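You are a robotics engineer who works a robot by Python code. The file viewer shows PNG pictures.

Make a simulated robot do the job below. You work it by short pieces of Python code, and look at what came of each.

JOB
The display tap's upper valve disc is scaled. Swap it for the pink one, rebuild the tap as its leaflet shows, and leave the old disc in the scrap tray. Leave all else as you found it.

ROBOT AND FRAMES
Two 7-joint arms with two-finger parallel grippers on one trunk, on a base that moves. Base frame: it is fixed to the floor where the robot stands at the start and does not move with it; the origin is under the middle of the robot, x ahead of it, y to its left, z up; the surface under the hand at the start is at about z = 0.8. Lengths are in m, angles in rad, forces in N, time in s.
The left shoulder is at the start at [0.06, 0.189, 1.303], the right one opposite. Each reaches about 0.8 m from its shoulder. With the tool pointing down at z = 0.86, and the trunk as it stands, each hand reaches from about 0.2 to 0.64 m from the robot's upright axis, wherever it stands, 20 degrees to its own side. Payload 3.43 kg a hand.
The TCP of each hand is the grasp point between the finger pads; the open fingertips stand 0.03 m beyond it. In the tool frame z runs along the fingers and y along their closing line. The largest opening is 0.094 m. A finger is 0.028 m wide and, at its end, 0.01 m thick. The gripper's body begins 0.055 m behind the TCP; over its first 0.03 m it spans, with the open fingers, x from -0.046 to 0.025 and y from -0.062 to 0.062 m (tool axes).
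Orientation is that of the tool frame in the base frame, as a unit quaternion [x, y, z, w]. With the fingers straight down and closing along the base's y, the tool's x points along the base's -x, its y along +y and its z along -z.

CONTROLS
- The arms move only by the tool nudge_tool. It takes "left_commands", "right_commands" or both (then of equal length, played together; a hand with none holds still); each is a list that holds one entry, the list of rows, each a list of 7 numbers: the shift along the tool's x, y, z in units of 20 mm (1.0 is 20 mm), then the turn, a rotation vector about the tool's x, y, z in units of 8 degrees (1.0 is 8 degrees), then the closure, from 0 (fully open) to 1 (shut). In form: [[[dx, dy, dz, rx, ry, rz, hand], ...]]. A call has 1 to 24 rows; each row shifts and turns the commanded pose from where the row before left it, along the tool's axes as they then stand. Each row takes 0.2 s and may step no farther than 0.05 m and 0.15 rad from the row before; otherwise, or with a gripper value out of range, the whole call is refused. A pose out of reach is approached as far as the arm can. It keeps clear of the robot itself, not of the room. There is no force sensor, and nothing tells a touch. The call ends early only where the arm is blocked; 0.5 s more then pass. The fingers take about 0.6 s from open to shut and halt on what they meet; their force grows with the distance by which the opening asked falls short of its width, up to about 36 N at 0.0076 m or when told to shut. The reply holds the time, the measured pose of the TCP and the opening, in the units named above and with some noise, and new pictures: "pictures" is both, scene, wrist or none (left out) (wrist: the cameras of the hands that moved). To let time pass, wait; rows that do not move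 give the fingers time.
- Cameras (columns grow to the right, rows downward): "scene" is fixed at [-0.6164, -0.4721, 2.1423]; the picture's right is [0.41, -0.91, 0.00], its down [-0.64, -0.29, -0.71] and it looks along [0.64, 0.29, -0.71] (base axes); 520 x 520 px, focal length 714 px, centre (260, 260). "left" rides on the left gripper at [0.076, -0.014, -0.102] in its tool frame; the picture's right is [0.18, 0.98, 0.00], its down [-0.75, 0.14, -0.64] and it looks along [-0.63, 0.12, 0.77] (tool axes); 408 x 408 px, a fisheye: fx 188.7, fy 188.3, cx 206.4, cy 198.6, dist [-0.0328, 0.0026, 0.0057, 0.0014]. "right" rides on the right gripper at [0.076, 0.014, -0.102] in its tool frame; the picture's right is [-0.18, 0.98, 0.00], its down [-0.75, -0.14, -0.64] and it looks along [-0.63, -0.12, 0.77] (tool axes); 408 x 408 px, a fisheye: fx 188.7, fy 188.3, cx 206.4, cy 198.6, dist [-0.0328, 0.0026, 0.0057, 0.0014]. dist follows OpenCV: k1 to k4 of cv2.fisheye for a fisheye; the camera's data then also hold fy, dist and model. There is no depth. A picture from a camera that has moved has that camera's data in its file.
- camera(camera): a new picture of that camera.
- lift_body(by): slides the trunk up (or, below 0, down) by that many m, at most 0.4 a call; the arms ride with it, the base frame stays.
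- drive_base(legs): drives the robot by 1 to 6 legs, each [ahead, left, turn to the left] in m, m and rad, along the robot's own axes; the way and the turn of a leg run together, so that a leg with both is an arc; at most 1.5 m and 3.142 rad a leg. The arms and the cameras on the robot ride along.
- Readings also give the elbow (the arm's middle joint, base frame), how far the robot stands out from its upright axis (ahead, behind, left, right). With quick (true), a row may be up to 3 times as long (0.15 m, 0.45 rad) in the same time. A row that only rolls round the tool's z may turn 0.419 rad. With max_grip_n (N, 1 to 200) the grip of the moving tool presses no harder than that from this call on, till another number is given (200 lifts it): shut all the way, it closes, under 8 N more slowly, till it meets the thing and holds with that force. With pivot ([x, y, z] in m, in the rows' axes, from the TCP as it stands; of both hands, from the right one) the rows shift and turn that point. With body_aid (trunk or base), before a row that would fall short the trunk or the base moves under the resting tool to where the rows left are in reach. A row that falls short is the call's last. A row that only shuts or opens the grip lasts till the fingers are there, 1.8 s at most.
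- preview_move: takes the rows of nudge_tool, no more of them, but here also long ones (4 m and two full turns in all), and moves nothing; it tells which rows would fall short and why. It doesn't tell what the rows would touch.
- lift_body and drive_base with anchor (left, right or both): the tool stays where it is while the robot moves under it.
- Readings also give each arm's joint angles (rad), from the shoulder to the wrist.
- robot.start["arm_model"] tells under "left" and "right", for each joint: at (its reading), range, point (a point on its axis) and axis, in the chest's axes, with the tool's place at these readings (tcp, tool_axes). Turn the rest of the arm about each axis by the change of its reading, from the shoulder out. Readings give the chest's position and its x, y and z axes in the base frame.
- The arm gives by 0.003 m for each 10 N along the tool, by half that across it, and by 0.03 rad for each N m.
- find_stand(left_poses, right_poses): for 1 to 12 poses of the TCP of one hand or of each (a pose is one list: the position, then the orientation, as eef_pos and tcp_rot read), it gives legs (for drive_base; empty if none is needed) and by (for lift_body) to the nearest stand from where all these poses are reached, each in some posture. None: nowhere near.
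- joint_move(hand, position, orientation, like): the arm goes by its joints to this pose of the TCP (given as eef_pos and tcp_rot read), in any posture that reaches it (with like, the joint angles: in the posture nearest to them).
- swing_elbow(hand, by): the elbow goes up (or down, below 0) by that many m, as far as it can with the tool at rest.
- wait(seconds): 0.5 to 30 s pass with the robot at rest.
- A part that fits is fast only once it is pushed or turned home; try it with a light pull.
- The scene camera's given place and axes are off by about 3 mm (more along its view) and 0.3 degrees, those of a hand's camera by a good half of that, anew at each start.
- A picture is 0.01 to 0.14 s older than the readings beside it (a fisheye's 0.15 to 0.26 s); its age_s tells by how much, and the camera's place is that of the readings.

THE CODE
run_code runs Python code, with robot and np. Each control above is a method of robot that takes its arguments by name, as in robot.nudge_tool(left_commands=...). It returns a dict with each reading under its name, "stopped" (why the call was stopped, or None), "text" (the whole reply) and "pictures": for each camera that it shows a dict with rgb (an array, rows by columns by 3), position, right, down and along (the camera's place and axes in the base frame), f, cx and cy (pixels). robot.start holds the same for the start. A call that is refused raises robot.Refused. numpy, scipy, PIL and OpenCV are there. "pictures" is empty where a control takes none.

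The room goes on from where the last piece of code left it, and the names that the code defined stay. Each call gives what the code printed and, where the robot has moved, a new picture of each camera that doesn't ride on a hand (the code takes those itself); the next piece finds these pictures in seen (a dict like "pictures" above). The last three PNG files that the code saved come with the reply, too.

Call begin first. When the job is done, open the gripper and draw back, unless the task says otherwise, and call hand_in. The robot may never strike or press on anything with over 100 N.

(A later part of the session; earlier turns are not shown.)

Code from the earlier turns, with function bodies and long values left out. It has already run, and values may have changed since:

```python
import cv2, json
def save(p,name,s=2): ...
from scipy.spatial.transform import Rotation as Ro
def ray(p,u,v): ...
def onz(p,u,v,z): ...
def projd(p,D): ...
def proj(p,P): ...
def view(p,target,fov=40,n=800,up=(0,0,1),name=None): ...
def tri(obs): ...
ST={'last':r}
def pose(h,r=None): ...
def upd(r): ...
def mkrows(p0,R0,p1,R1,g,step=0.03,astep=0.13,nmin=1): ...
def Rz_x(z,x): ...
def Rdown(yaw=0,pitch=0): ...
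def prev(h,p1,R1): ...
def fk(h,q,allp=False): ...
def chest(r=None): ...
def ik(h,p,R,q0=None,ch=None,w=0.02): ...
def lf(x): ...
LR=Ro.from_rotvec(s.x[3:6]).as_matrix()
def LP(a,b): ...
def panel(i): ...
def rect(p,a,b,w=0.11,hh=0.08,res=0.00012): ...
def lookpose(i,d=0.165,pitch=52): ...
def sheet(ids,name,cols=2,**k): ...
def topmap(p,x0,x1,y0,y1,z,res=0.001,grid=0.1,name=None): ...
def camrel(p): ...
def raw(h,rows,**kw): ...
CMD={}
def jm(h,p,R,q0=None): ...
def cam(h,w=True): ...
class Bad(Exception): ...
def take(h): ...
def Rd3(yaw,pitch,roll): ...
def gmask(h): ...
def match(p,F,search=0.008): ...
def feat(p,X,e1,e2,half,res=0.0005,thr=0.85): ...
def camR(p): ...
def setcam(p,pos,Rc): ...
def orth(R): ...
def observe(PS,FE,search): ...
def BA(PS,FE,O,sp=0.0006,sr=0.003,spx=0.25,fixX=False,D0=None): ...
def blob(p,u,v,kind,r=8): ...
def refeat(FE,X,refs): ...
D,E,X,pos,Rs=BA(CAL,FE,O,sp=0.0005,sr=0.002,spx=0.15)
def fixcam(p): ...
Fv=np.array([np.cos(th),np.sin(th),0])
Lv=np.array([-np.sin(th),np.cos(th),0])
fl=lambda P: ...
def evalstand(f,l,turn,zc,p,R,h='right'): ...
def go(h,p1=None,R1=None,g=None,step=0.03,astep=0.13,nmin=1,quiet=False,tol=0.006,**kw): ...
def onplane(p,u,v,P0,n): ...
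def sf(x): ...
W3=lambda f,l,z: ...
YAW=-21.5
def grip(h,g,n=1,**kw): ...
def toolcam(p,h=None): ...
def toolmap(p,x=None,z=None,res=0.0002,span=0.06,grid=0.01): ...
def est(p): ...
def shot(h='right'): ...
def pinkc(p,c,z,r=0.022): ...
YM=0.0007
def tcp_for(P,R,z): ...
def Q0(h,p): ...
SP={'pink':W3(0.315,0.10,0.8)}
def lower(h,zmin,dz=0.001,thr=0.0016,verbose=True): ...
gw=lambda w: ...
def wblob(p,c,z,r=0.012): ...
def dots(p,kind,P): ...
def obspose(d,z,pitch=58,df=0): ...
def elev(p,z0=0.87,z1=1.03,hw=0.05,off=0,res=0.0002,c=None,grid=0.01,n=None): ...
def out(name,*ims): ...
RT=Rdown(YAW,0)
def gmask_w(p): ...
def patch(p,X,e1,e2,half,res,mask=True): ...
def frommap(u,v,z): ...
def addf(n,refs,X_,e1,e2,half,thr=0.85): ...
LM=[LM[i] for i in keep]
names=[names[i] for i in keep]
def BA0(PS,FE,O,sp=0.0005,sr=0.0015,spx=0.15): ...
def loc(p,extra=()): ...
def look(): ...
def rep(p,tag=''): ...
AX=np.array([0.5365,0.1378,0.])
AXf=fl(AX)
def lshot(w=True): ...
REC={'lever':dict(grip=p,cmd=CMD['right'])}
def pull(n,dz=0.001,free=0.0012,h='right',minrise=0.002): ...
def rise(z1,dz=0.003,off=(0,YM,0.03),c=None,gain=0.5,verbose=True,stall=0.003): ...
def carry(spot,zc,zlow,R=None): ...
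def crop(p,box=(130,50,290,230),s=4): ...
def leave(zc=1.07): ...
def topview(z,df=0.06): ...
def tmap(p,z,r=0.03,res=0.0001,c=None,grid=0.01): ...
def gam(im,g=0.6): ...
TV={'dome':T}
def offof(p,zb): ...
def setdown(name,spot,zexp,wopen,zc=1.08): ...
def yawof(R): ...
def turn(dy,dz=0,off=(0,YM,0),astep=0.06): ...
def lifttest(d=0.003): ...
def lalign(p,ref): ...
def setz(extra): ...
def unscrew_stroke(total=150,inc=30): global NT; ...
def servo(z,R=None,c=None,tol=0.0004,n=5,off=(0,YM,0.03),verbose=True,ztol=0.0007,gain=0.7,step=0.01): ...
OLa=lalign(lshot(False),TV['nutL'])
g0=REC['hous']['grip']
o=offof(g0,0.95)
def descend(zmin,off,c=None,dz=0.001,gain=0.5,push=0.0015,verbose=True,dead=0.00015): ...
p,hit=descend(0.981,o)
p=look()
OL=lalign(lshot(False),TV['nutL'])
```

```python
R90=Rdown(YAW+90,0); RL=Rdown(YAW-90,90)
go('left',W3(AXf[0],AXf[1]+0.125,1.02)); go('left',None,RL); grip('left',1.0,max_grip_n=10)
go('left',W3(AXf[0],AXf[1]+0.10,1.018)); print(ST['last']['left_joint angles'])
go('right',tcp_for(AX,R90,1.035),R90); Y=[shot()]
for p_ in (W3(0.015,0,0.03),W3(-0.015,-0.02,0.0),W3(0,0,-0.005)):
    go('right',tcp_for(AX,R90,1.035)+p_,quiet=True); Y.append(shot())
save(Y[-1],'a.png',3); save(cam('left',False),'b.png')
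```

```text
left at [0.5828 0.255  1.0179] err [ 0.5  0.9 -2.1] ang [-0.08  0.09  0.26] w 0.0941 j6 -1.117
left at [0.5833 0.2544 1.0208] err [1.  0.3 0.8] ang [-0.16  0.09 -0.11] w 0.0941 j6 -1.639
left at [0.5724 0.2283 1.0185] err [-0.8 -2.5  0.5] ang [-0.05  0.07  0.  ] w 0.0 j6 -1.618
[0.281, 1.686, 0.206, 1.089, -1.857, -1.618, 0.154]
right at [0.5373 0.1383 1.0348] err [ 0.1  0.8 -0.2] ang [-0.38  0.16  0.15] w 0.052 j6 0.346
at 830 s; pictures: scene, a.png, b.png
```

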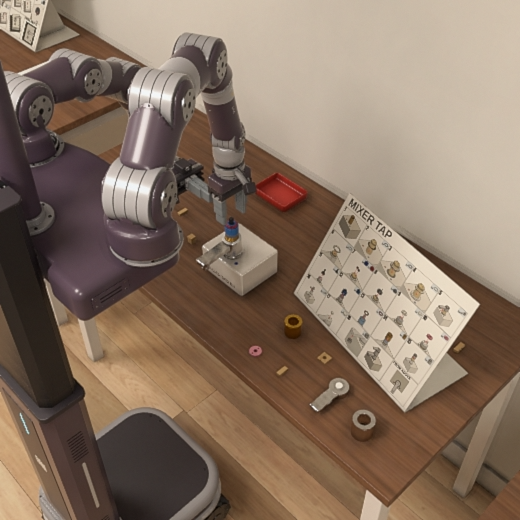

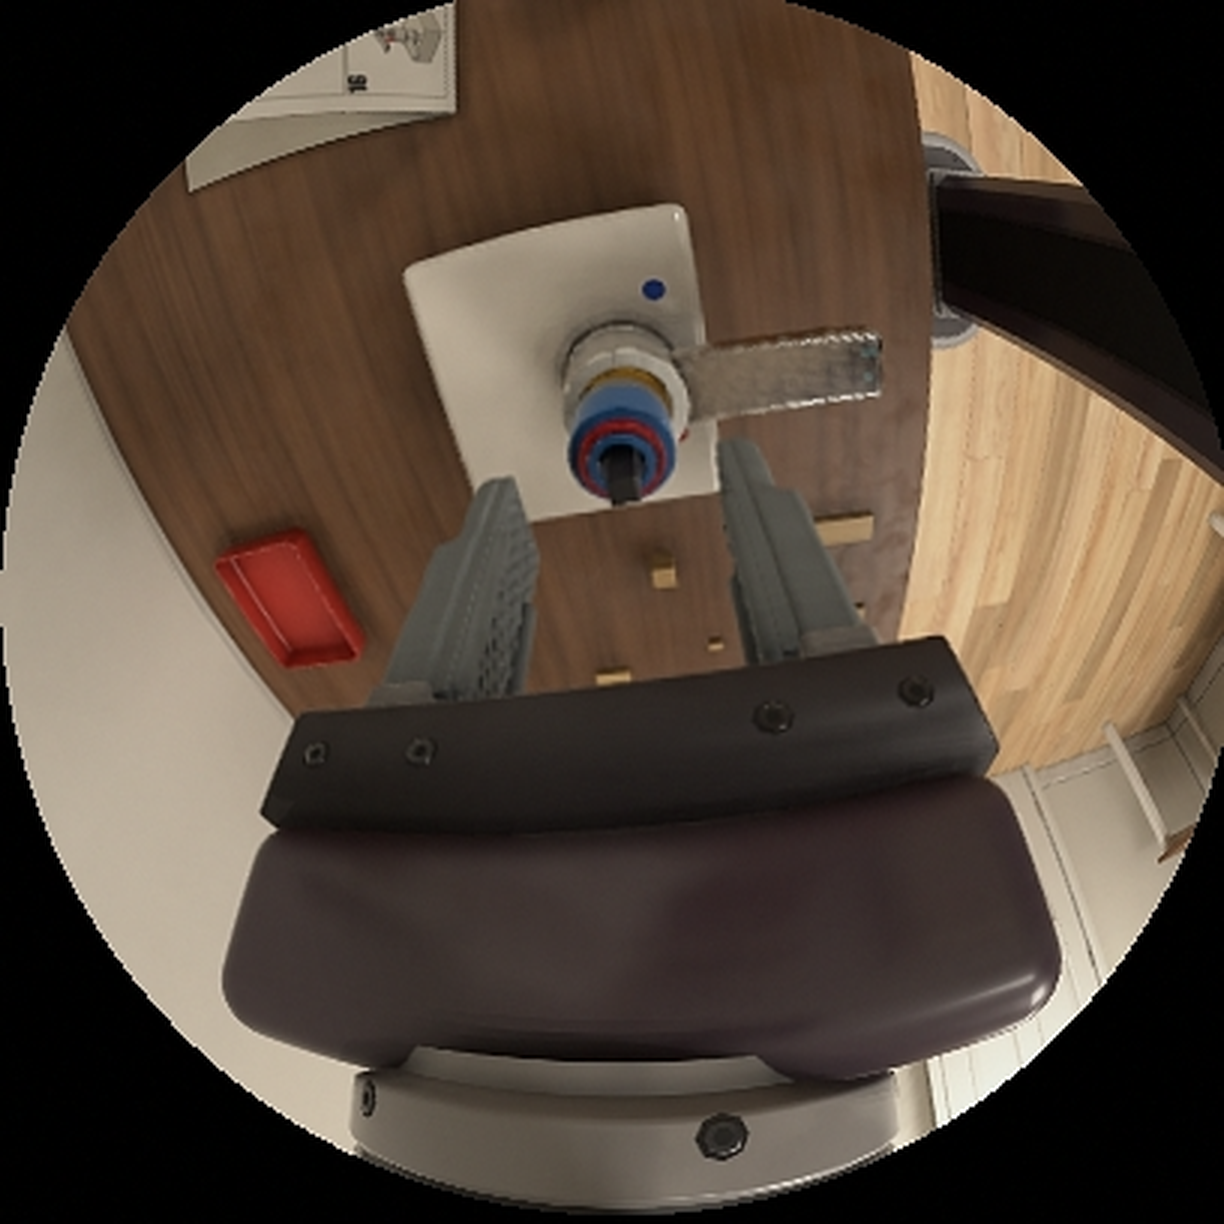

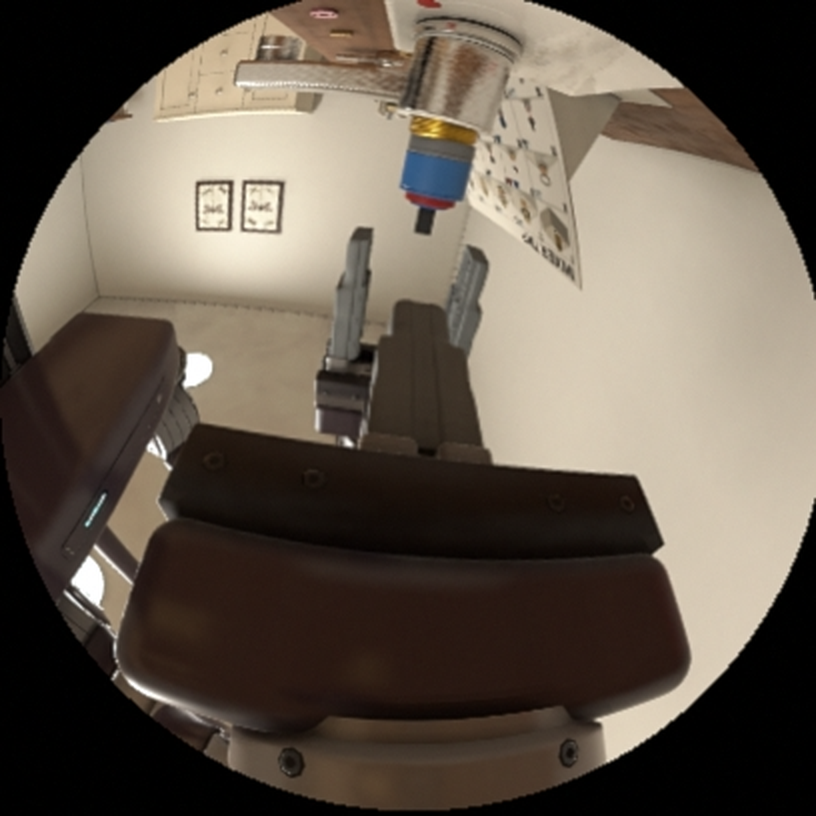

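```python
LM0,names0=list(LM),list(names)
y=Y[-1]; LM=[]; names=[]
for n,u,v,z,hf in (('leafc',151.5,37,0.803,0.016),('foot',63,63,0.802,0.016),('cBR',135.5,90.5,0.878,0.012),('cFR',226,69.5,0.878,0.012),('tr1',73,187,0.825,0.016),('tr2',100,178,0.825,0.016),('tr3',96,220,0.825,0.016),('tr4',119,217,0.825,0.016),('blue',218,96.5,0.8809,0.007),('s1',288,175,0.807,0.01)):
    addf(n,[y,Y[0],Y[1]],onz(y,u,v,z),Fv,Lv,hf,thr=0.88)
addf('t16',[y],onplane(y,119,28,X[30],LR[:,2]),LR[:,0],LR[:,1],0.011)
PS9=Y+[dict(REC['nut']['free'])]
O=observe(PS9,LM,0.005); print(len(O),np.bincount(O[:,0].astype(int)))
E_,X_,pos_,Rs_=BA0(PS9,LM,O)
PS9b=[setcam(p,pos_[i],Rs_[i]) for i,p in enumerate(PS9)]
for k,F in enumerate(LM):
    print(names[k],X_[k],((X_[k]-F['X'])*1000).round(1))
    f=feat(PS9b[3],X_[k],F['e1'],F['e2'],F['half'],thr=F['thr'])
    if f: LM[k]=f
LM9,names9=list(LM),list(names)
def ringc(p,z=0.977,r=0.018):
    res=0.0001; im=tmap(p,z,r=r,res=res,grid=0).astype(float); w=im[...,0]-im[...,2]
    pts=[]
    for a in np.arange(0,360,5):
        rr=np.arange(0.0095,0.0155,0.00005); U=(r-rr*np.sin(np.radians(a)))/res; V_=(r-rr*np.cos(np.radians(a)))/res
        s=cv2.remap(w.astype(np.float32),U[None].astype(np.float32),V_[None].astype(np.float32),cv2.INTER_LINEAR)[0]
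        if s.max()>25: ww=np.clip(s-0.5*s.max(),0,None); pts.append((np.radians(a),(ww*rr).sum()/ww.sum()))
    pts=np.array(pts); A_=np.c_[np.ones(len(pts)),np.cos(pts[:,0]),np.sin(pts[:,0])]
    return (np.linalg.lstsq(A_,pts[:,1],rcond=None)[0]*1000).round(2),len(pts)
print('yaw90',[ringc(loc(q)) for q in Y]); print('yaw0',ringc(TV['ring']),ringc(TV['ring2']),ringc(p))
```

```text
no tr4
no t16
37 [7 9 7 7 7]
px rms 0.06976190923238516
leafc [ 0.5361 -0.0334  0.8056] [-0.6  0.1  2.6]
foot [ 0.6985 -0.1347  0.802 ] [0.4 0.4 0. ]
cBR [0.5905 0.0388 0.8757] [ 0.6 -1.  -2.3]
cFR [0.4744 0.0845 0.871 ] [-1.  -0.3 -7. ]
tr1 [0.9152 0.0838 0.8095] [ 20.9   0.3 -15.5]
tr2 [0.8152 0.1174 0.811 ] [ 14.4   1.3 -14. ]
tr3 [0.9465 0.1973 0.8166] [13.4  3.  -8.4]
blue [0.5035 0.1116 0.8809] [-0.5 -0.4 -0. ]
s1 [0.4545 0.3424 0.8029] [ 0.2  2.7 -4.1]
yaw90 [(array([12.86,  0.56,  0.51]), 70), (array([12.34,  0.35, -0.15]), 62), (array([12.92,  0.68,  0.44]), 64), (array([12.88,  0.38,  0.6 ]), 72)]
yaw0 (array([12.16,  0.69,  0.46]), 72) (array([12.67,  1.09,  0.5 ]), 69) (array([12.43,  1.23,  0.42]), 62)
at 830 s; pictures: none, as the robot has not moved
```

```python
CH=AX+W3(0.0004,0.0004,0)
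servo(1.01,R90,c=CH,n=2); p=servo(0.986,R90,c=CH,tol=0.0003,n=7)
print(grip('right',1.0,max_grip_n=34)); p=look(); rep(p,'gripped'); REC['hous']['g90']=p
go('left',W3(AXf[0],AXf[1]+0.060,1.017),step=0.01)
OL=lshot(); p=look(); save(OL,'b.png'); save(p,'c.png'); out('a.png',elev(OL,z0=0.915,z1=1.05,hw=0.045,res=0.00015,n=Lv))
print(pose('left'),ST['last']['chest position'])
```

```text
servo 1 z 1.0105 e flz [ 0.64 -0.44  0.47] cmd-tgt [1.  1.4 0. ] n 7 w 0.052
servo 1 z 0.9855 e flz [ 0.1  -0.06 -0.45] cmd-tgt [-0.5 -0.4  0. ] n 6 w 0.052
0.0328
gripped z 0.9852 err flz [-0.9  0.2 -0.8] tip-axis [-0.6  0.4] ang [-0.38  0.05  0.03] w 0.0328 n 7
left at [0.5581 0.1942 1.0171] err [-0.4  0.6  0.1] ang [-0.05  0.07  0.  ] w 0.0 j6 -1.593
(array([0.5576, 0.1925, 1.0183]), array([[-0.0012,  0.929 , -0.3701],
       [-0.0008, -0.3701, -0.929 ],
       [-1.    , -0.0008,  0.0012]])) [0.1511, 0.296, 1.3826]
at 839 s; pictures: scene, b.png, c.png, a.png
```

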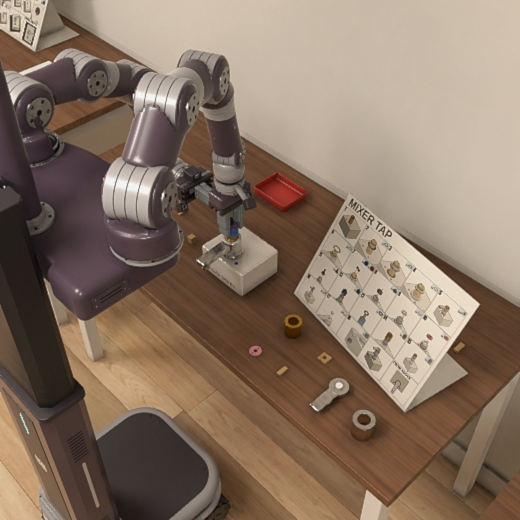

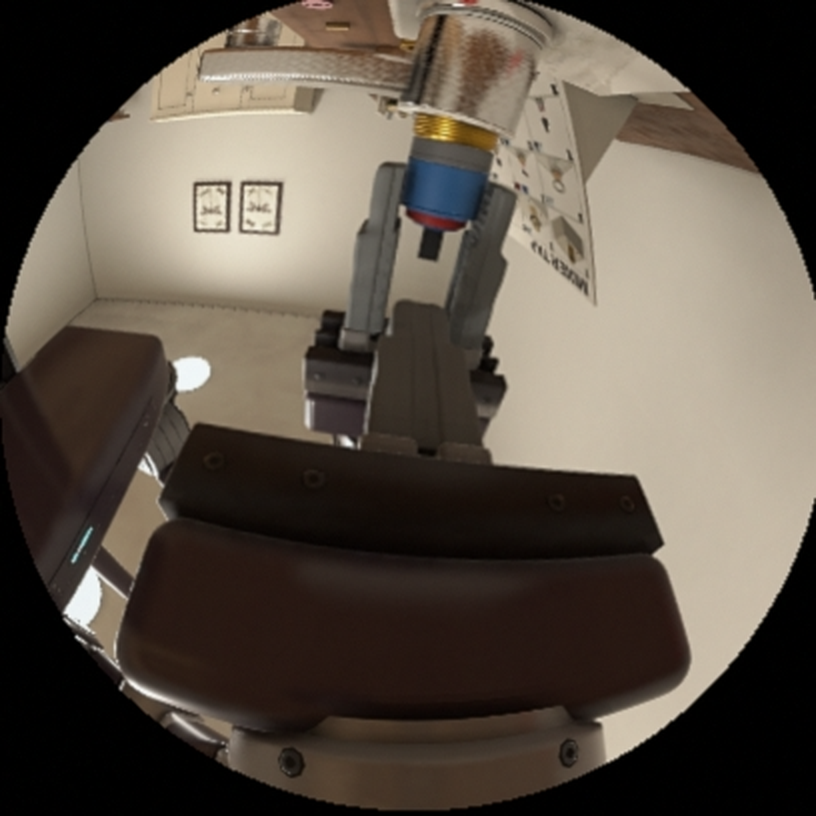

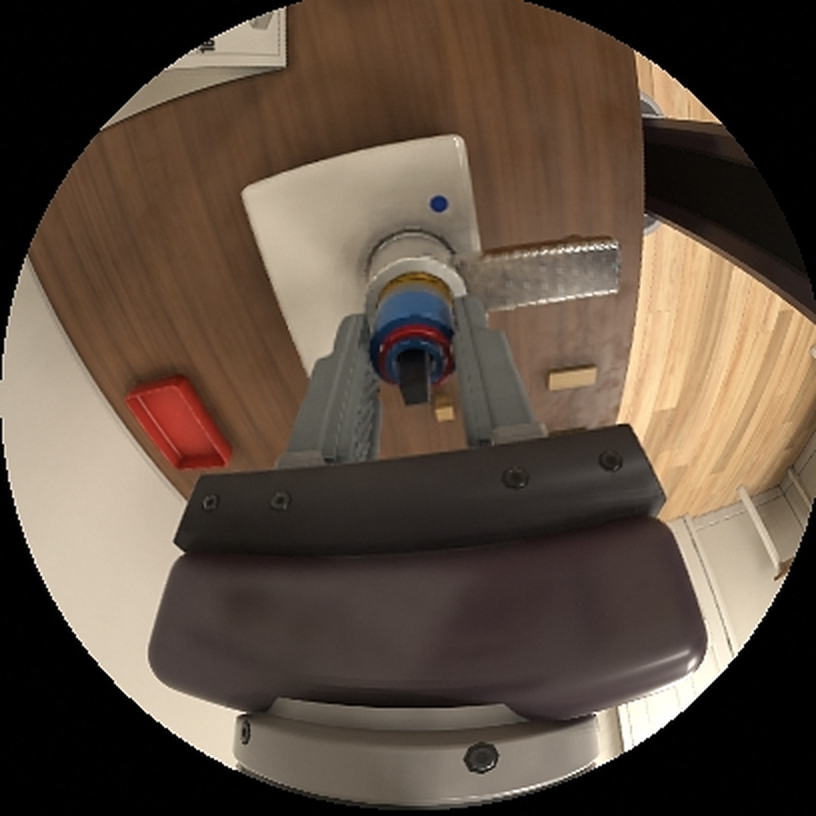

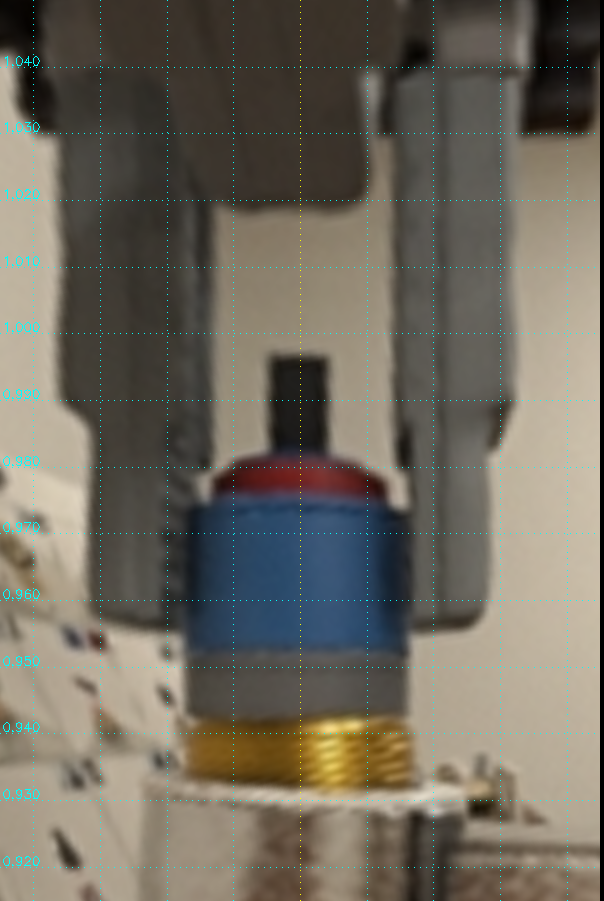

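```python
go('left',W3(AXf[0]+0.0004,AXf[1]+0.042,1.015),step=0.005)
OL=lshot(); a=elev(OL,z0=0.915,z1=1.05,hw=0.04,res=0.00015,n=Lv)
go('left',W3(AXf[0]+0.0004,AXf[1]+0.026,1.014),step=0.003)
OL=lshot(); p=look(); rep(p); out('a.png',a,elev(OL,z0=0.915,z1=1.05,hw=0.04,res=0.00015,n=Lv),gam(crop(p,(165,115,250,235),7)))
```

```text
left at [0.5531 0.1754 1.0161] err [ 0.8 -1.3  1.1] ang [-0.05  0.07  0.  ] w 0.0 j6 -1.588
left at [0.5457 0.161  1.0133] err [-0.7 -0.8 -0.7] ang [-0.    0.   -0.18] w 0.0 j6 -1.583
 z 0.9850 err flz [-0.5 -0.1 -1. ] tip-axis [-0.1  0.1] ang [-0.38  0.08  0.04] w 0.0328 n 7
at 844 s; pictures: scene, a.png
```

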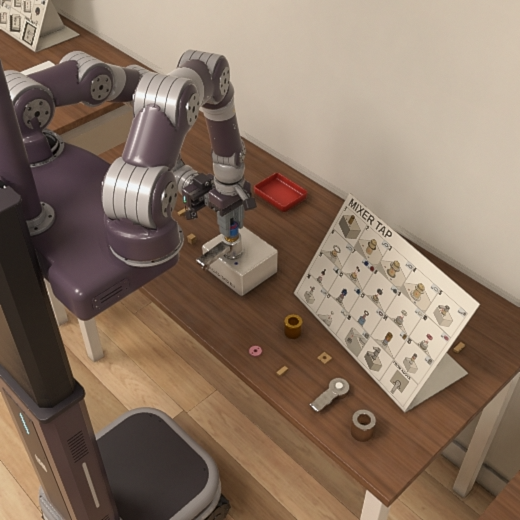

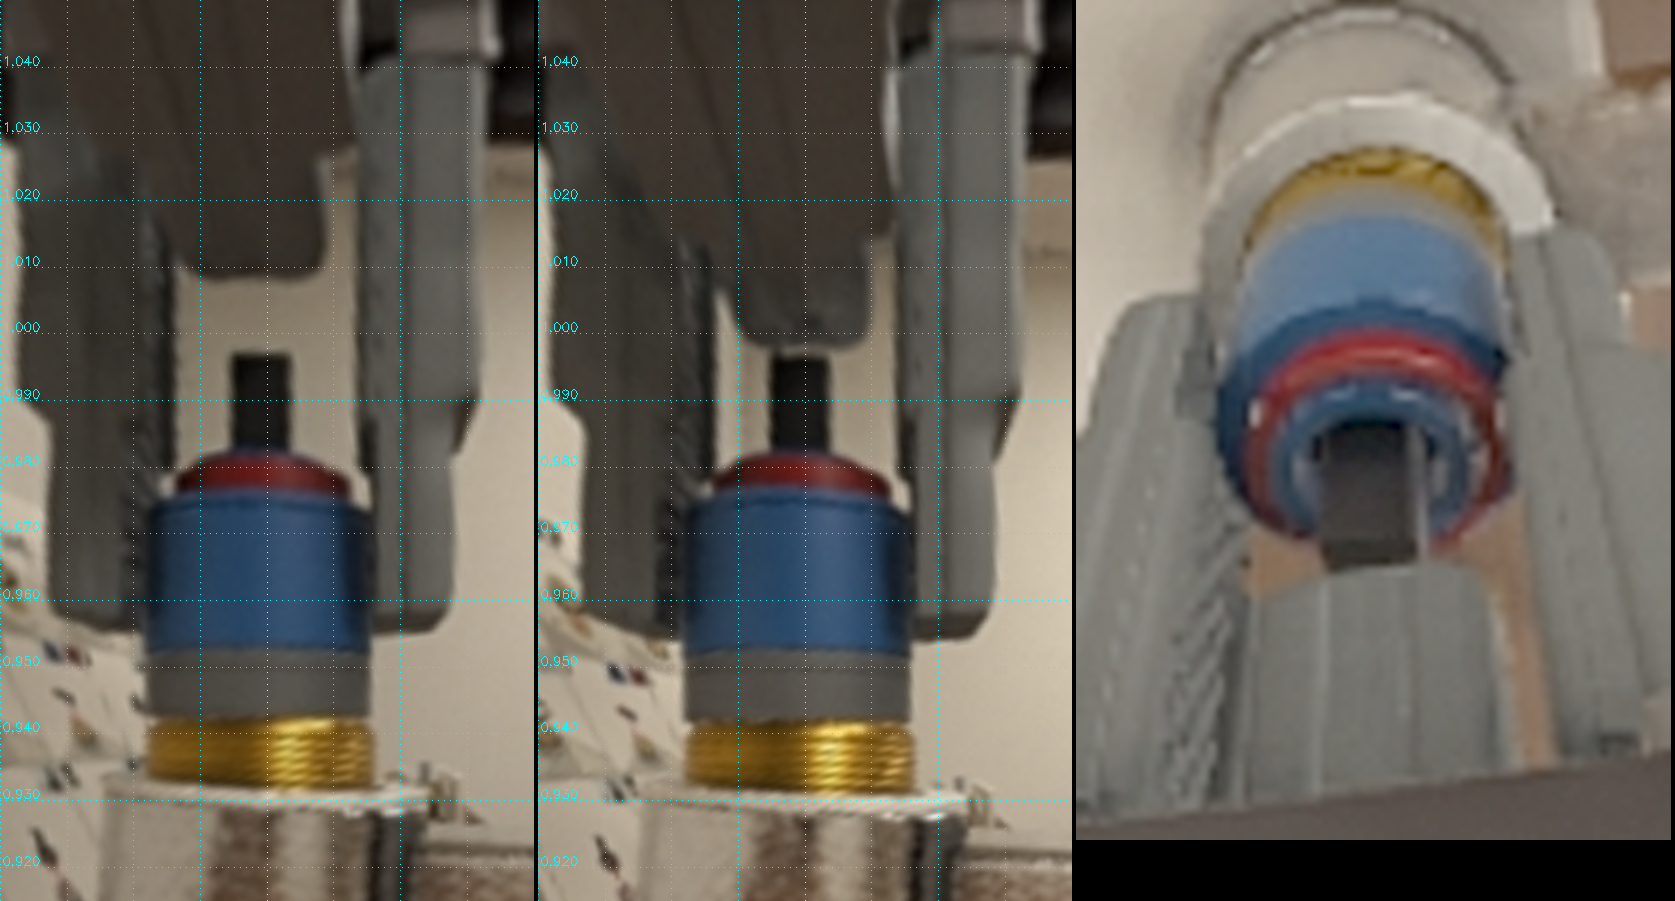

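```python
go('left',W3(AXf[0]+0.0008,AXf[1]+0.0235,1.013),step=0.003)
pl,hit=lower('left',1.004,thr=0.002); print(hit)
OLa=lshot(False); rep(look())
p=pull(5,minrise=0.0015)
OL=lshot(False); print(OL['P'],CMD['left'][0]); out('a.png',elev(OLa,z0=0.915,z1=1.02,hw=0.035,res=0.000125,n=Lv),elev(OL,z0=0.915,z1=1.02,hw=0.035,res=0.000125,n=Lv))
```

```text
left at [0.5447 0.1575 1.0145] err [-1.2 -1.9  1.5] ang [-0.05  0.07  0.  ] w 0.0 j6 -1.581
  cmd z 1.0120  z 1.0129 err [-1.6 -0.9  0.9] ang [-0.15  0.08 -0.05] 0.0
  cmd z 1.0110  z 1.0129 err [-1.6 -0.9  1.9] ang [-0.15  0.08 -0.05] 0.0
  cmd z 1.0100  z 1.0107 err [-1.9  0.3  0.7] ang [-0.04  0.08 -0.14] 0.0
  cmd z 1.0090  z 1.0099 err [-1.5 -1.3  0.9] ang [-0.03  0.1  -0.1 ] 0.0
  cmd z 1.0080  z 1.0089 err [-1.5 -1.1  0.9] ang [-0.07  0.11 -0.05] 0.0
  cmd z 1.0070  z 1.0081 err [-1.3 -0.8  1.1] ang [-0.47  0.11 -0.01] 0.0
  cmd z 1.0060  z 1.0090 err [-1.  -0.1  3. ] ang [-0.64  0.23 -0.16] 0.0
True
 z 0.9849 err flz [-0.6 -0.  -1.1] tip-axis [-0.2  0.2] ang [-0.39  0.03  0.02] w 0.0328 n 7
pull 1.0 rise 0.0 z 0.9849 err flz [-0.5  0.  -2.1] tip-axis [-0.1  0.2] ang [-0.39  0.07  0.03] w 0.0328 n 7
pull 2.0 rise 2.5 z 0.9874 err flz [-0.3 -0.  -0.6] tip-axis [0.1 0.2] ang [-0.3   0.07  0.02] w 0.0328 n 7
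[0.5451 0.1592 1.009 ] [0.5459 0.1594 1.006 ]
at 853 s; pictures: scene, a.png
```

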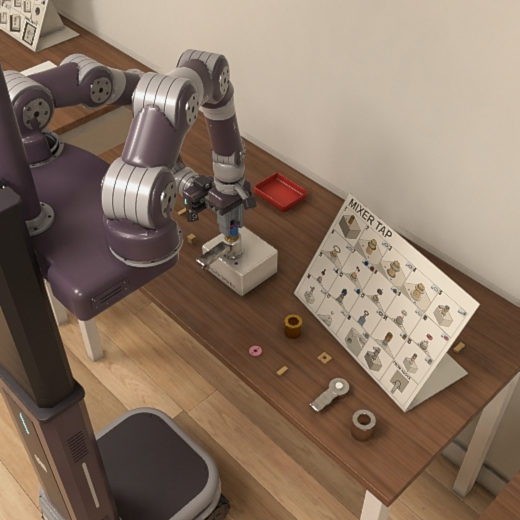

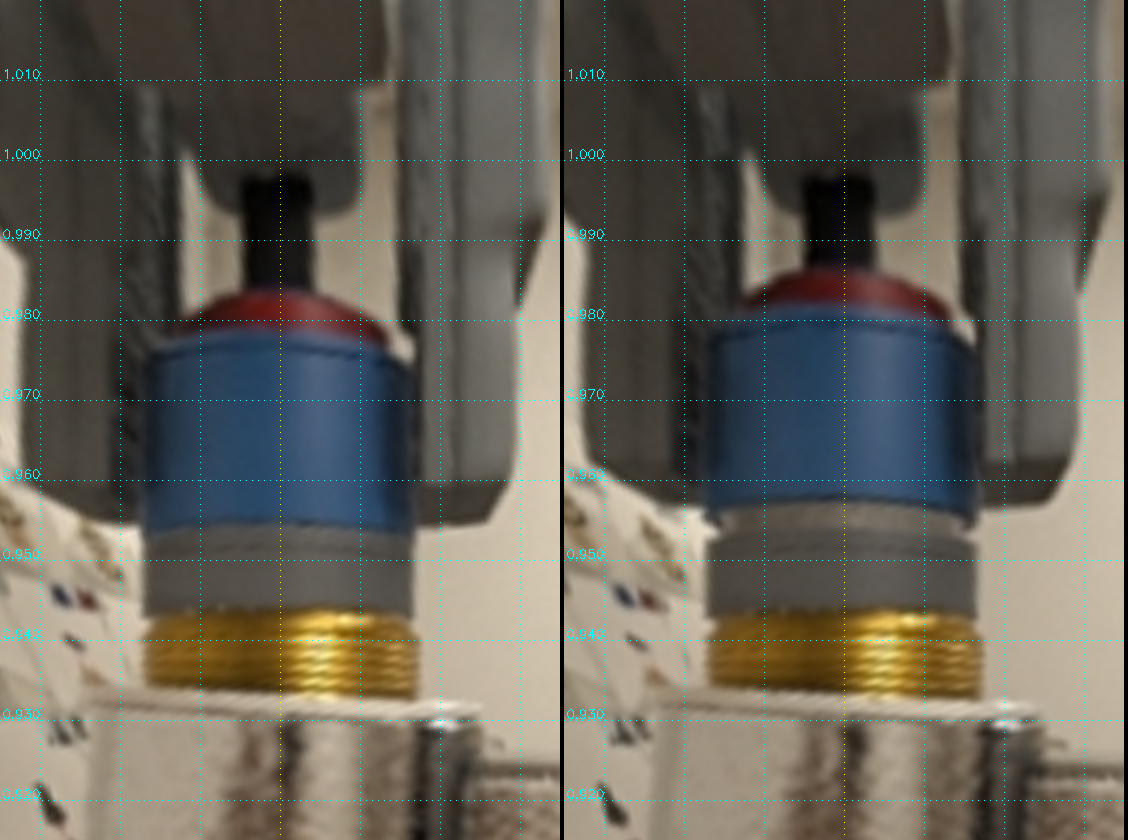

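```python
o9=offof(look(),0.955); o9=REC['hous']['g90']['Rt'].T@(np.array([*(AX+W3(-0.0002,0.0002,0))[:2],0.955])-np.array([*(AX+W3(-0.0002,0.0002,0))[:2],0.985]))+[0,YM,0]
cH=AX+W3(-0.0001,0.0002,0); o9=np.array([0,YM,0.03])
p=rise(0.9955,dz=0.002,off=o9,c=cH,gain=0.4)
OLa=lshot(False)
go('left',CMD['left'][0]+[0,0,0.006],step=0.001,quiet=True); OLb=lshot()
go('left',CMD['left'][0]+W3(0,0.03,0.002),step=0.005); go('left',W3(AXf[0],AXf[1]+0.075,1.02),step=0.01)
OL=lshot(); rep(look())
out('a.png',*[elev(q,z0=0.925,z1=1.02,hw=0.03,res=0.000125,n=Lv) for q in (OLa,OLb,OL)])
```

```text
z 0.9897 err flz [-0.2  0.1 -0.3] tip-axis [0.1 0.3] ang [-0.37  0.09  0.01] w 0.0328 n 8
 z 0.9911 err flz [-0.3 -0.  -0.9] tip-axis [-0.   0.2] ang [-0.26  0.03  0.04] w 0.0328 n 8
 z 0.9931 err flz [-0.6  0.2 -0.9] tip-axis [-0.4  0.4] ang [-0.32  0.1   0.04] w 0.0328 n 8
 z 0.9951 err flz [-0.1  0.7 -0.9] tip-axis [0.2 0.8] ang [-0.35  0.12  0.03] w 0.0328 n 8
left at [0.5568 0.1861 1.0126] err [-0.1 -1.2 -1.4] ang [-0.2   0.16  0.07] w 0.0 j6 -1.595
left at [0.563  0.209  1.0211] err [-1.   1.4  1.1] ang [-0.05  0.07  0.  ] w 0.0 j6 -1.602
 z 0.9952 err flz [ 0.2  1.2 -0.8] tip-axis [0.6 1.3] ang [-0.34  0.07 -0.  ] w 0.0328 n 7
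at 864 s; pictures: scene, a.png
```

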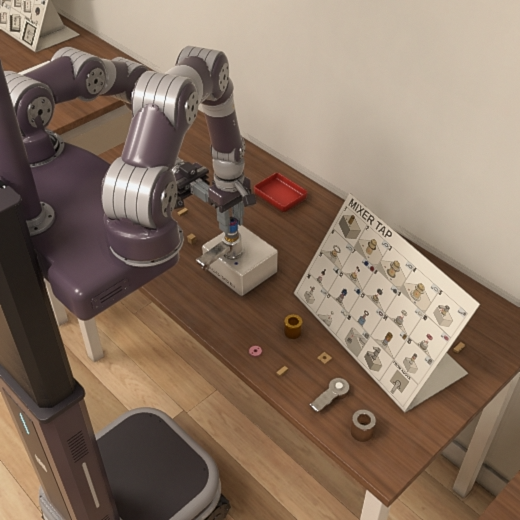

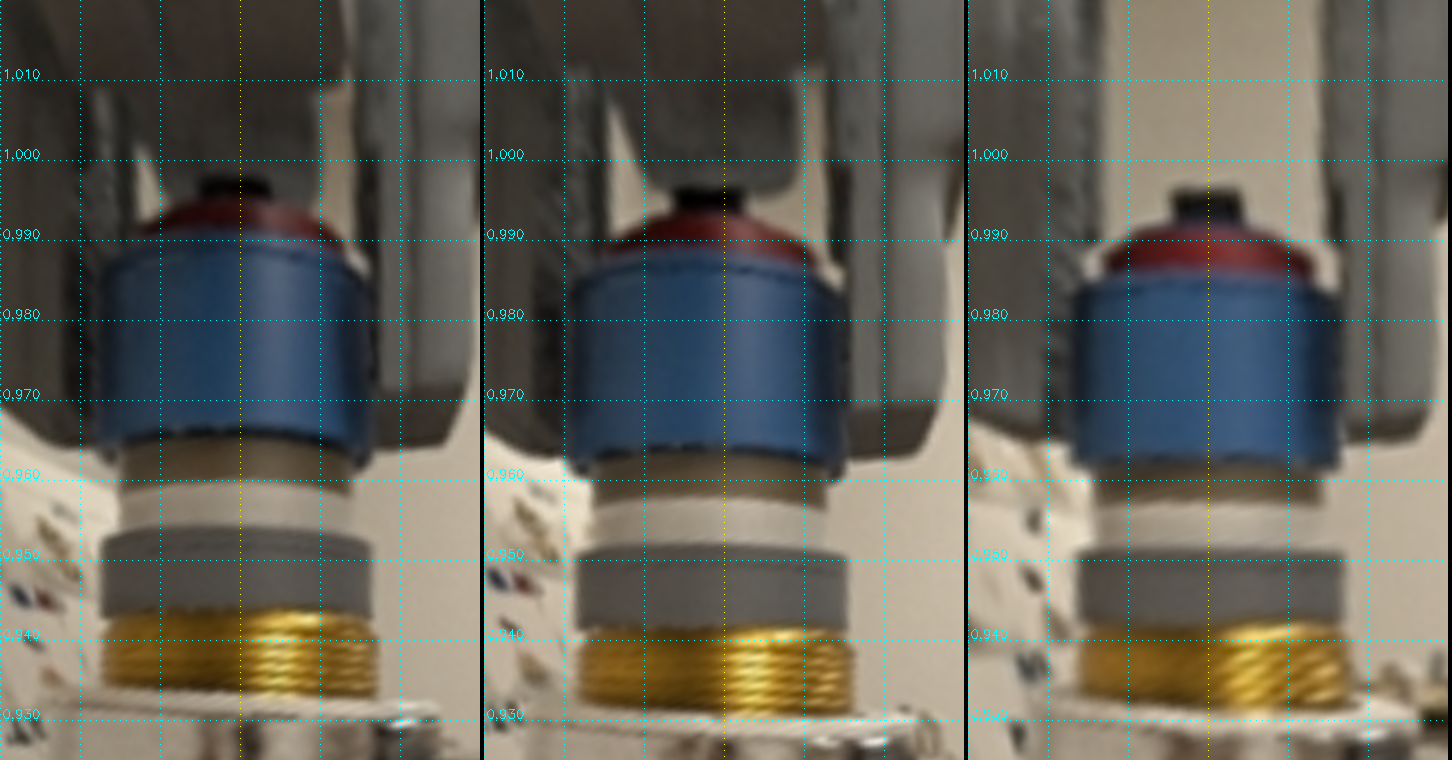

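```python
go('right',CMD['right'][0]-W3(0.0005,0.0009,0),quiet=True); rep(look())
p=rise(1.007,dz=0.002,off=o9,c=cH,gain=0.5); OLa=lshot(False)
p=rise(1.022,dz=0.003,off=o9,c=cH,gain=0.5); OLb=lshot(False)
out('a.png',*[elev(q,z0=0.925,z1=1.03,hw=0.03,res=0.000125,n=Lv) for q in (OLa,OLb)])
```

```text
z 0.9952 err flz [ 1.2  0.9 -0.8] tip-axis [1. 0.] ang [-0.38  0.11 -0.  ] w 0.0328 n 8
 z 0.9972 err flz [ 0.1  0.2 -0.8] tip-axis [-0.7 -0.5] ang [-0.38  0.09  0.  ] w 0.0328 n 8
 z 0.9993 err flz [-0.   0.  -0.7] tip-axis [-0.5 -0.4] ang [-0.42  0.05  0.02] w 0.0328 n 8
 z 1.0014 err flz [-0.6  0.5 -0.6] tip-axis [-0.9  0.4] ang [-0.4   0.07  0.04] w 0.0328 n 8
 z 1.0034 err flz [-0.3  0.7 -0.6] tip-axis [-0.2  0.5] ang [-0.38  0.13  0.03] w 0.0328 n 8
 z 1.0052 err flz [ 0.2  1.  -0.8] tip-axis [0.4 0.7] ang [-0.42  0.07  0.04] w 0.0328 n 8
 z 1.0076 err flz [ 0.1  0.3 -0.4] tip-axis [ 0.  -0.3] ang [-0.36  0.1   0.04] w 0.0328 n 7
 z 1.0104 err flz [-0.3  1.5 -0.6] tip-axis [-0.4  1.1] ang [-0.41  0.06  0.05] w 0.0328 n 8
 z 1.0133 err flz [-0.6  2.6 -0.7] tip-axis [-0.6  1.8] ang [-0.34  0.07  0.02] w 0.0328 n 8
 z 1.0168 err flz [-1.1  1.4 -0.2] tip-axis [-0.9 -0.2] ang [-0.36  0.11  0.04] w 0.0328 n 8
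 z 1.0193 err flz [-1.   1.5 -0.7] tip-axis [-0.3  0.1] ang [-0.36  0.06  0.02] w 0.0328 n 8
 z 1.0228 err flz [-0.2  1.7 -0.2] tip-axis [0.6 0.4] ang [-0.38  0.06 -0.  ] w 0.0328 n 8
at 878 s; pictures: scene, a.png
```

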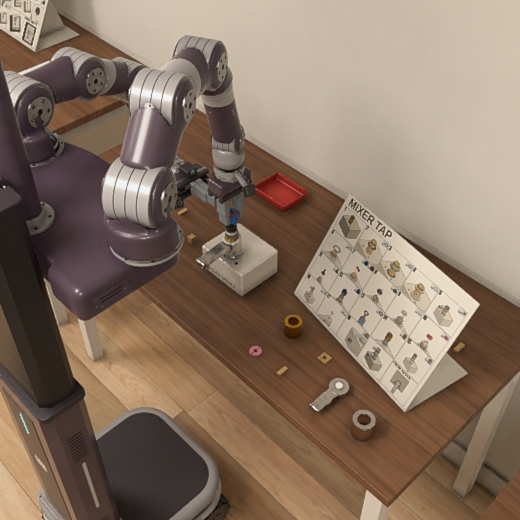

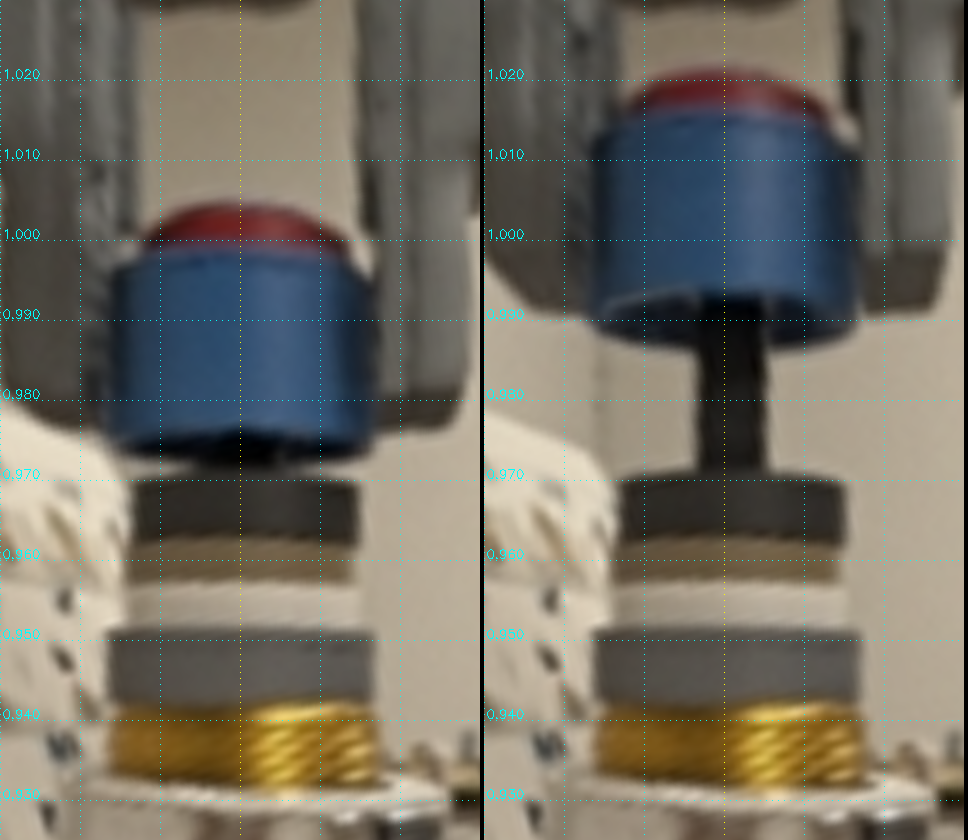

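```python
p=rise(1.043,dz=0.007,off=o9,c=cH,gain=0.5,verbose=False); rep(p); REC['hous']['held90']=p
TV['stemL']=lshot(False)
def setdown(name,spot,zexp,wopen,zc=1.08,R=None):
    SP[name]=spot; carry(spot,zc,zexp+0.008,R); go('right',CMD['right'][0]-[0,0,0.005],quiet=True)
    p,hit=lower('right',zexp-0.004,thr=0.0008); print('hit',hit)
    if not hit: raise Bad('no touch')
    REC[name]['down']=p; REC[name]['cmddown']=CMD['right']
    grip('right',gw(p['w']+0.006)); grip('right',gw(wopen)); REC[name]['rel']=shot(); REC[name]['wopen']=wopen
    return p
p=setdown('hous',W3(0.415,0.17,0.8),0.8335,0.052,zc=1.06,R=R90); save(REC['hous']['rel'],'b.png')
LM,names=list(LM0),list(names0)
leave(); go('right',W3(0.42,0.28,1.06),quiet=True)
T=topview(1.035); TV['stem']=T
go('right',tcp_for(AX,RT,1.035),quiet=True); T2_=look(); TV['stem2']=T2_
out('a.png',gam(tmap(T,0.970,r=0.024,res=0.00008)),gam(tmap(T,0.995,r=0.024,res=0.00008)),gam(tmap(T2_,0.970,r=0.024,res=0.00008)))
```

```text
z 1.0429 err flz [-2.  -0.2 -1.1] tip-axis [-0.9 -1.1] ang [-0.34  0.09  0.03] w 0.0328 n 8
right at [0.4505 0.0074 0.8429] err [1.4 1.6 1.4] ang [-0.16  0.03 -0.01] w 0.0328 j6 0.042
  cmd z 0.8355  z 0.8353 err [ 0.8 -0.1 -0.2] ang [-0.17 -0.05  0.01] 0.0328
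  cmd z 0.8345  z 0.8341 err [-0.4  0.7 -0.4] ang [-0.11  0.01 -0.05] 0.0328
  cmd z 0.8335  z 0.8337 err [1.8 0.2 0.2] ang [-0.15  0.06  0.01] 0.0328
  cmd z 0.8325  z 0.8337 err [1.8 0.2 1.2] ang [-0.19  0.1   0.02] 0.0328
hit True
at 904 s; pictures: scene, b.png, a.png
```

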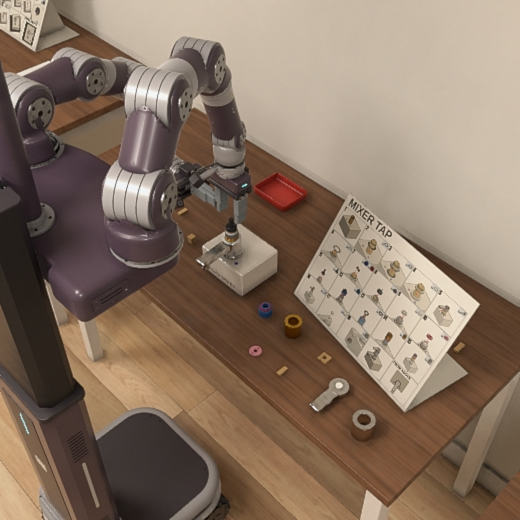

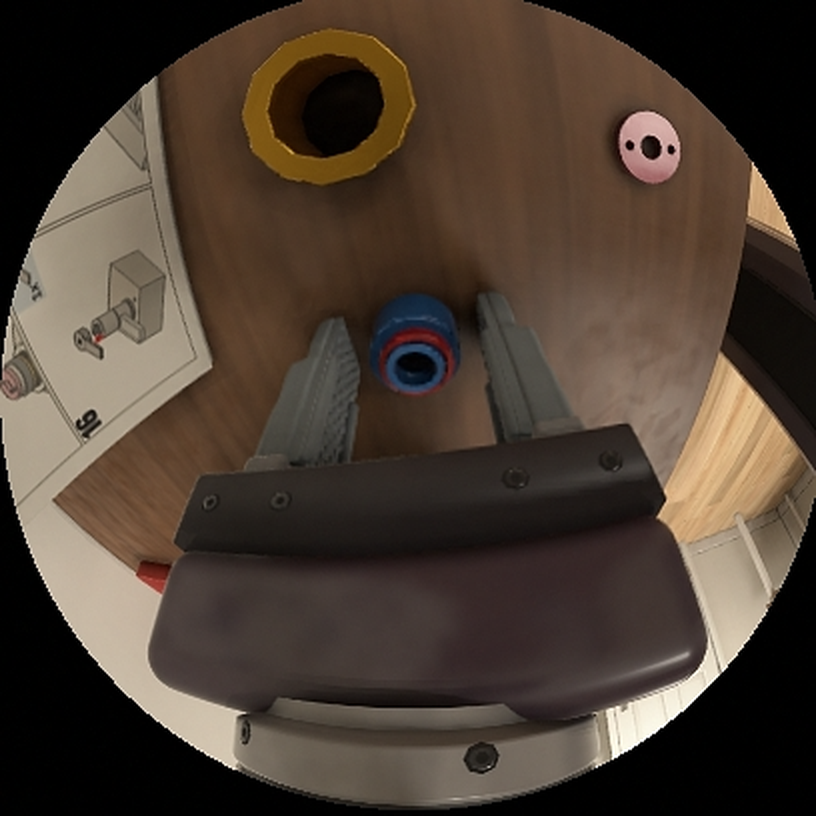

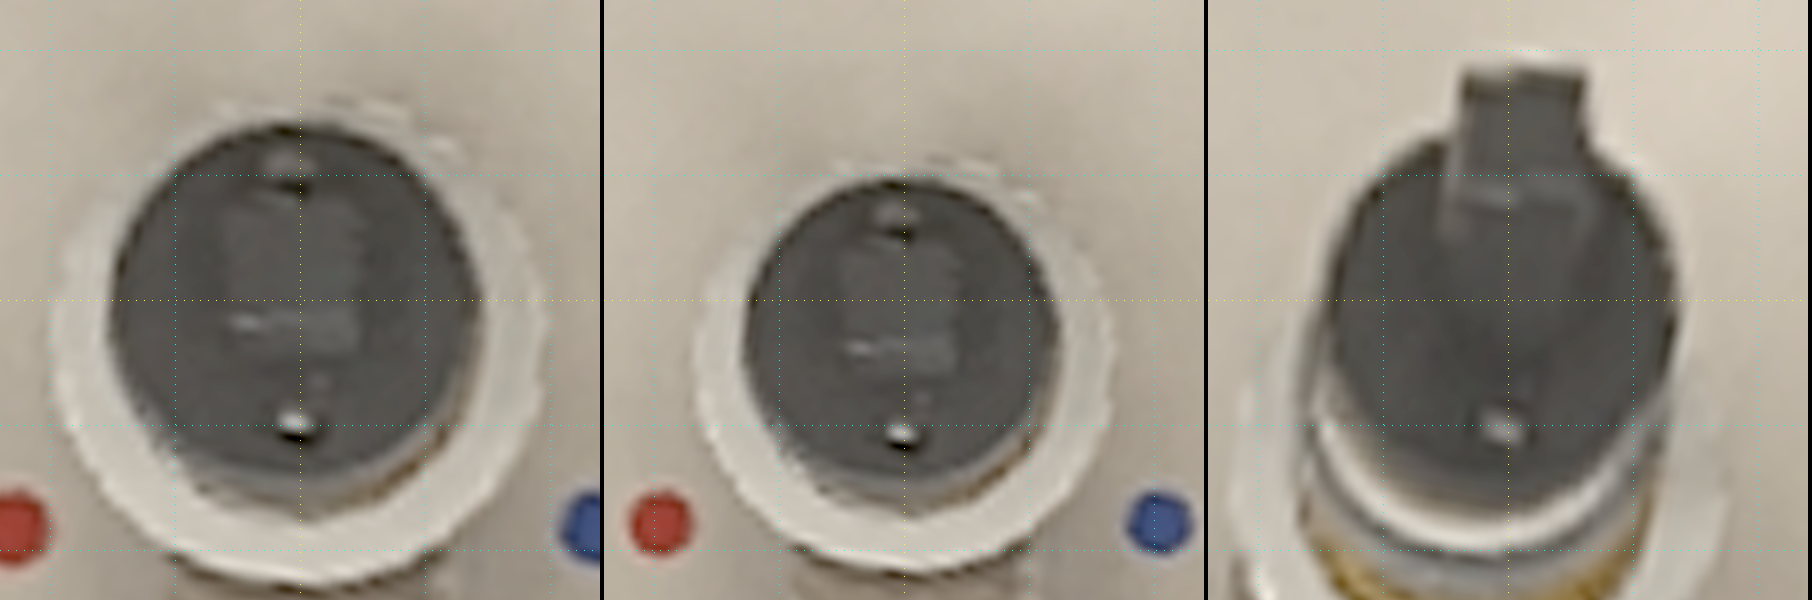

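```python
go('left',W3(AXf[0],AXf[1]+0.10,1.018),quiet=True); grip('left',0.0); go('left',W3(AXf[0],AXf[1]+0.052,1.018),step=0.01)
TV['stemL']=lshot()
def fitcirc(p,z,rad,c=None,sign=1,chan=lambda im:im.mean(2),angs=np.arange(0,360,4),dr=0.002,r=None):
    "fit a circle of about this radius on the plane z; sign=+1: brighter outside"
    c=AX if c is None else c; rr=np.arange(rad-dr,rad+dr,0.00005); pts=[]
    for a in np.radians(angs):
        P=np.array([c[0],c[1],z])+rr[:,None]*(np.cos(a)*Fv+np.sin(a)*Lv); m=proj(p,P).astype(np.float32)
        s=chan(cv2.remap(p['rgb'],m[None,:,0].copy(),m[None,:,1].copy(),cv2.INTER_CUBIC).astype(np.float32))[0]
        d=sign*np.gradient(cv2.GaussianBlur(s[None],(0,0),5)[0]); k=d.argmax()
        if 3<k<len(rr)-4 and d[k]>0.15: w=np.clip(d-0.6*d[k],0,None); pts.append((a,(w*rr).sum()/w.sum()))
    pts=np.array(pts); A_=np.c_[np.ones(len(pts)),np.cos(pts[:,0]),np.sin(pts[:,0])]; w=np.ones(len(pts))
    for _ in range(6):
        x=np.linalg.lstsq(A_*w[:,None],pts[:,1]*w,rcond=None)[0]; res=A_@x-pts[:,1]; w=1/np.sqrt(1+(res/0.0002)**2)
    return x,len(pts),np.median(abs(res))
x,n_,rs=fitcirc(T,0.9705,0.0145,angs=np.arange(-120,121,4)); print('carrier',x*1000,n_,rs)
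CS=AX+W3(x[1],x[2],0)
grip('right',gw(0.028)); servo(1.03,RT,c=CS,n=2); p=servo(1.004,RT,c=CS,tol=0.0003,n=8)
print(grip('right',1.0,max_grip_n=12)); p=look(); rep(p,'gripped'); REC['stem']=dict(grip=p,cmd=CMD['right'],c=CS)
OLa=lshot(False)
p=pull(4)
OL=lshot(False); out('a.png',*[elev(q,z0=0.925,z1=1.01,hw=0.03,res=0.000125,n=Lv) for q in (TV['stemL'],OLa,OL)]); save(p,'b.png')
```

```text
left at [0.553  0.1857 1.0188] err [-2.6 -0.5  0.8] ang [-0.14  0.2   0.  ] w 0.0934 j6 -1.593
carrier [15.0002 -0.8786  0.4331] 61 0.00012932817491311498
servo 1 z 1.0287 e flz [-0.1  -0.65 -1.34] cmd-tgt [ 0.5 -0.4  0. ] n 18 w 0.0275
servo 6 z 1.0035 e flz [-0.08 -0.27 -0.48] cmd-tgt [ 0.5 -0.6  0.3] n 17 w 0.0275
0.0082
gripped z 1.0048 err flz [ 0.2 -1.1  0.4] tip-axis [-0.8 -0.6] ang [0.15 0.28 0.46] w 0.0082 n 17
pull 1.0 rise 0.8 z 1.0055 err flz [-0.1 -0.4  0.2] tip-axis [-1.1  0.1] ang [0.11 0.29 0.46] w 0.0082 n 17
pull 2.0 rise 1.9 z 1.0066 err flz [ 0.4 -0.3  0.3] tip-axis [-0.7  0.1] ang [0.09 0.3  0.45] w 0.0082 n 17
pull 3.0 rise 2.2 z 1.0069 err flz [ 1.2 -0.4 -0.4] tip-axis [0.2 0.1] ang [0.11 0.29 0.44] w 0.0082 n 17
at 923 s; pictures: scene, a.png, b.png
```

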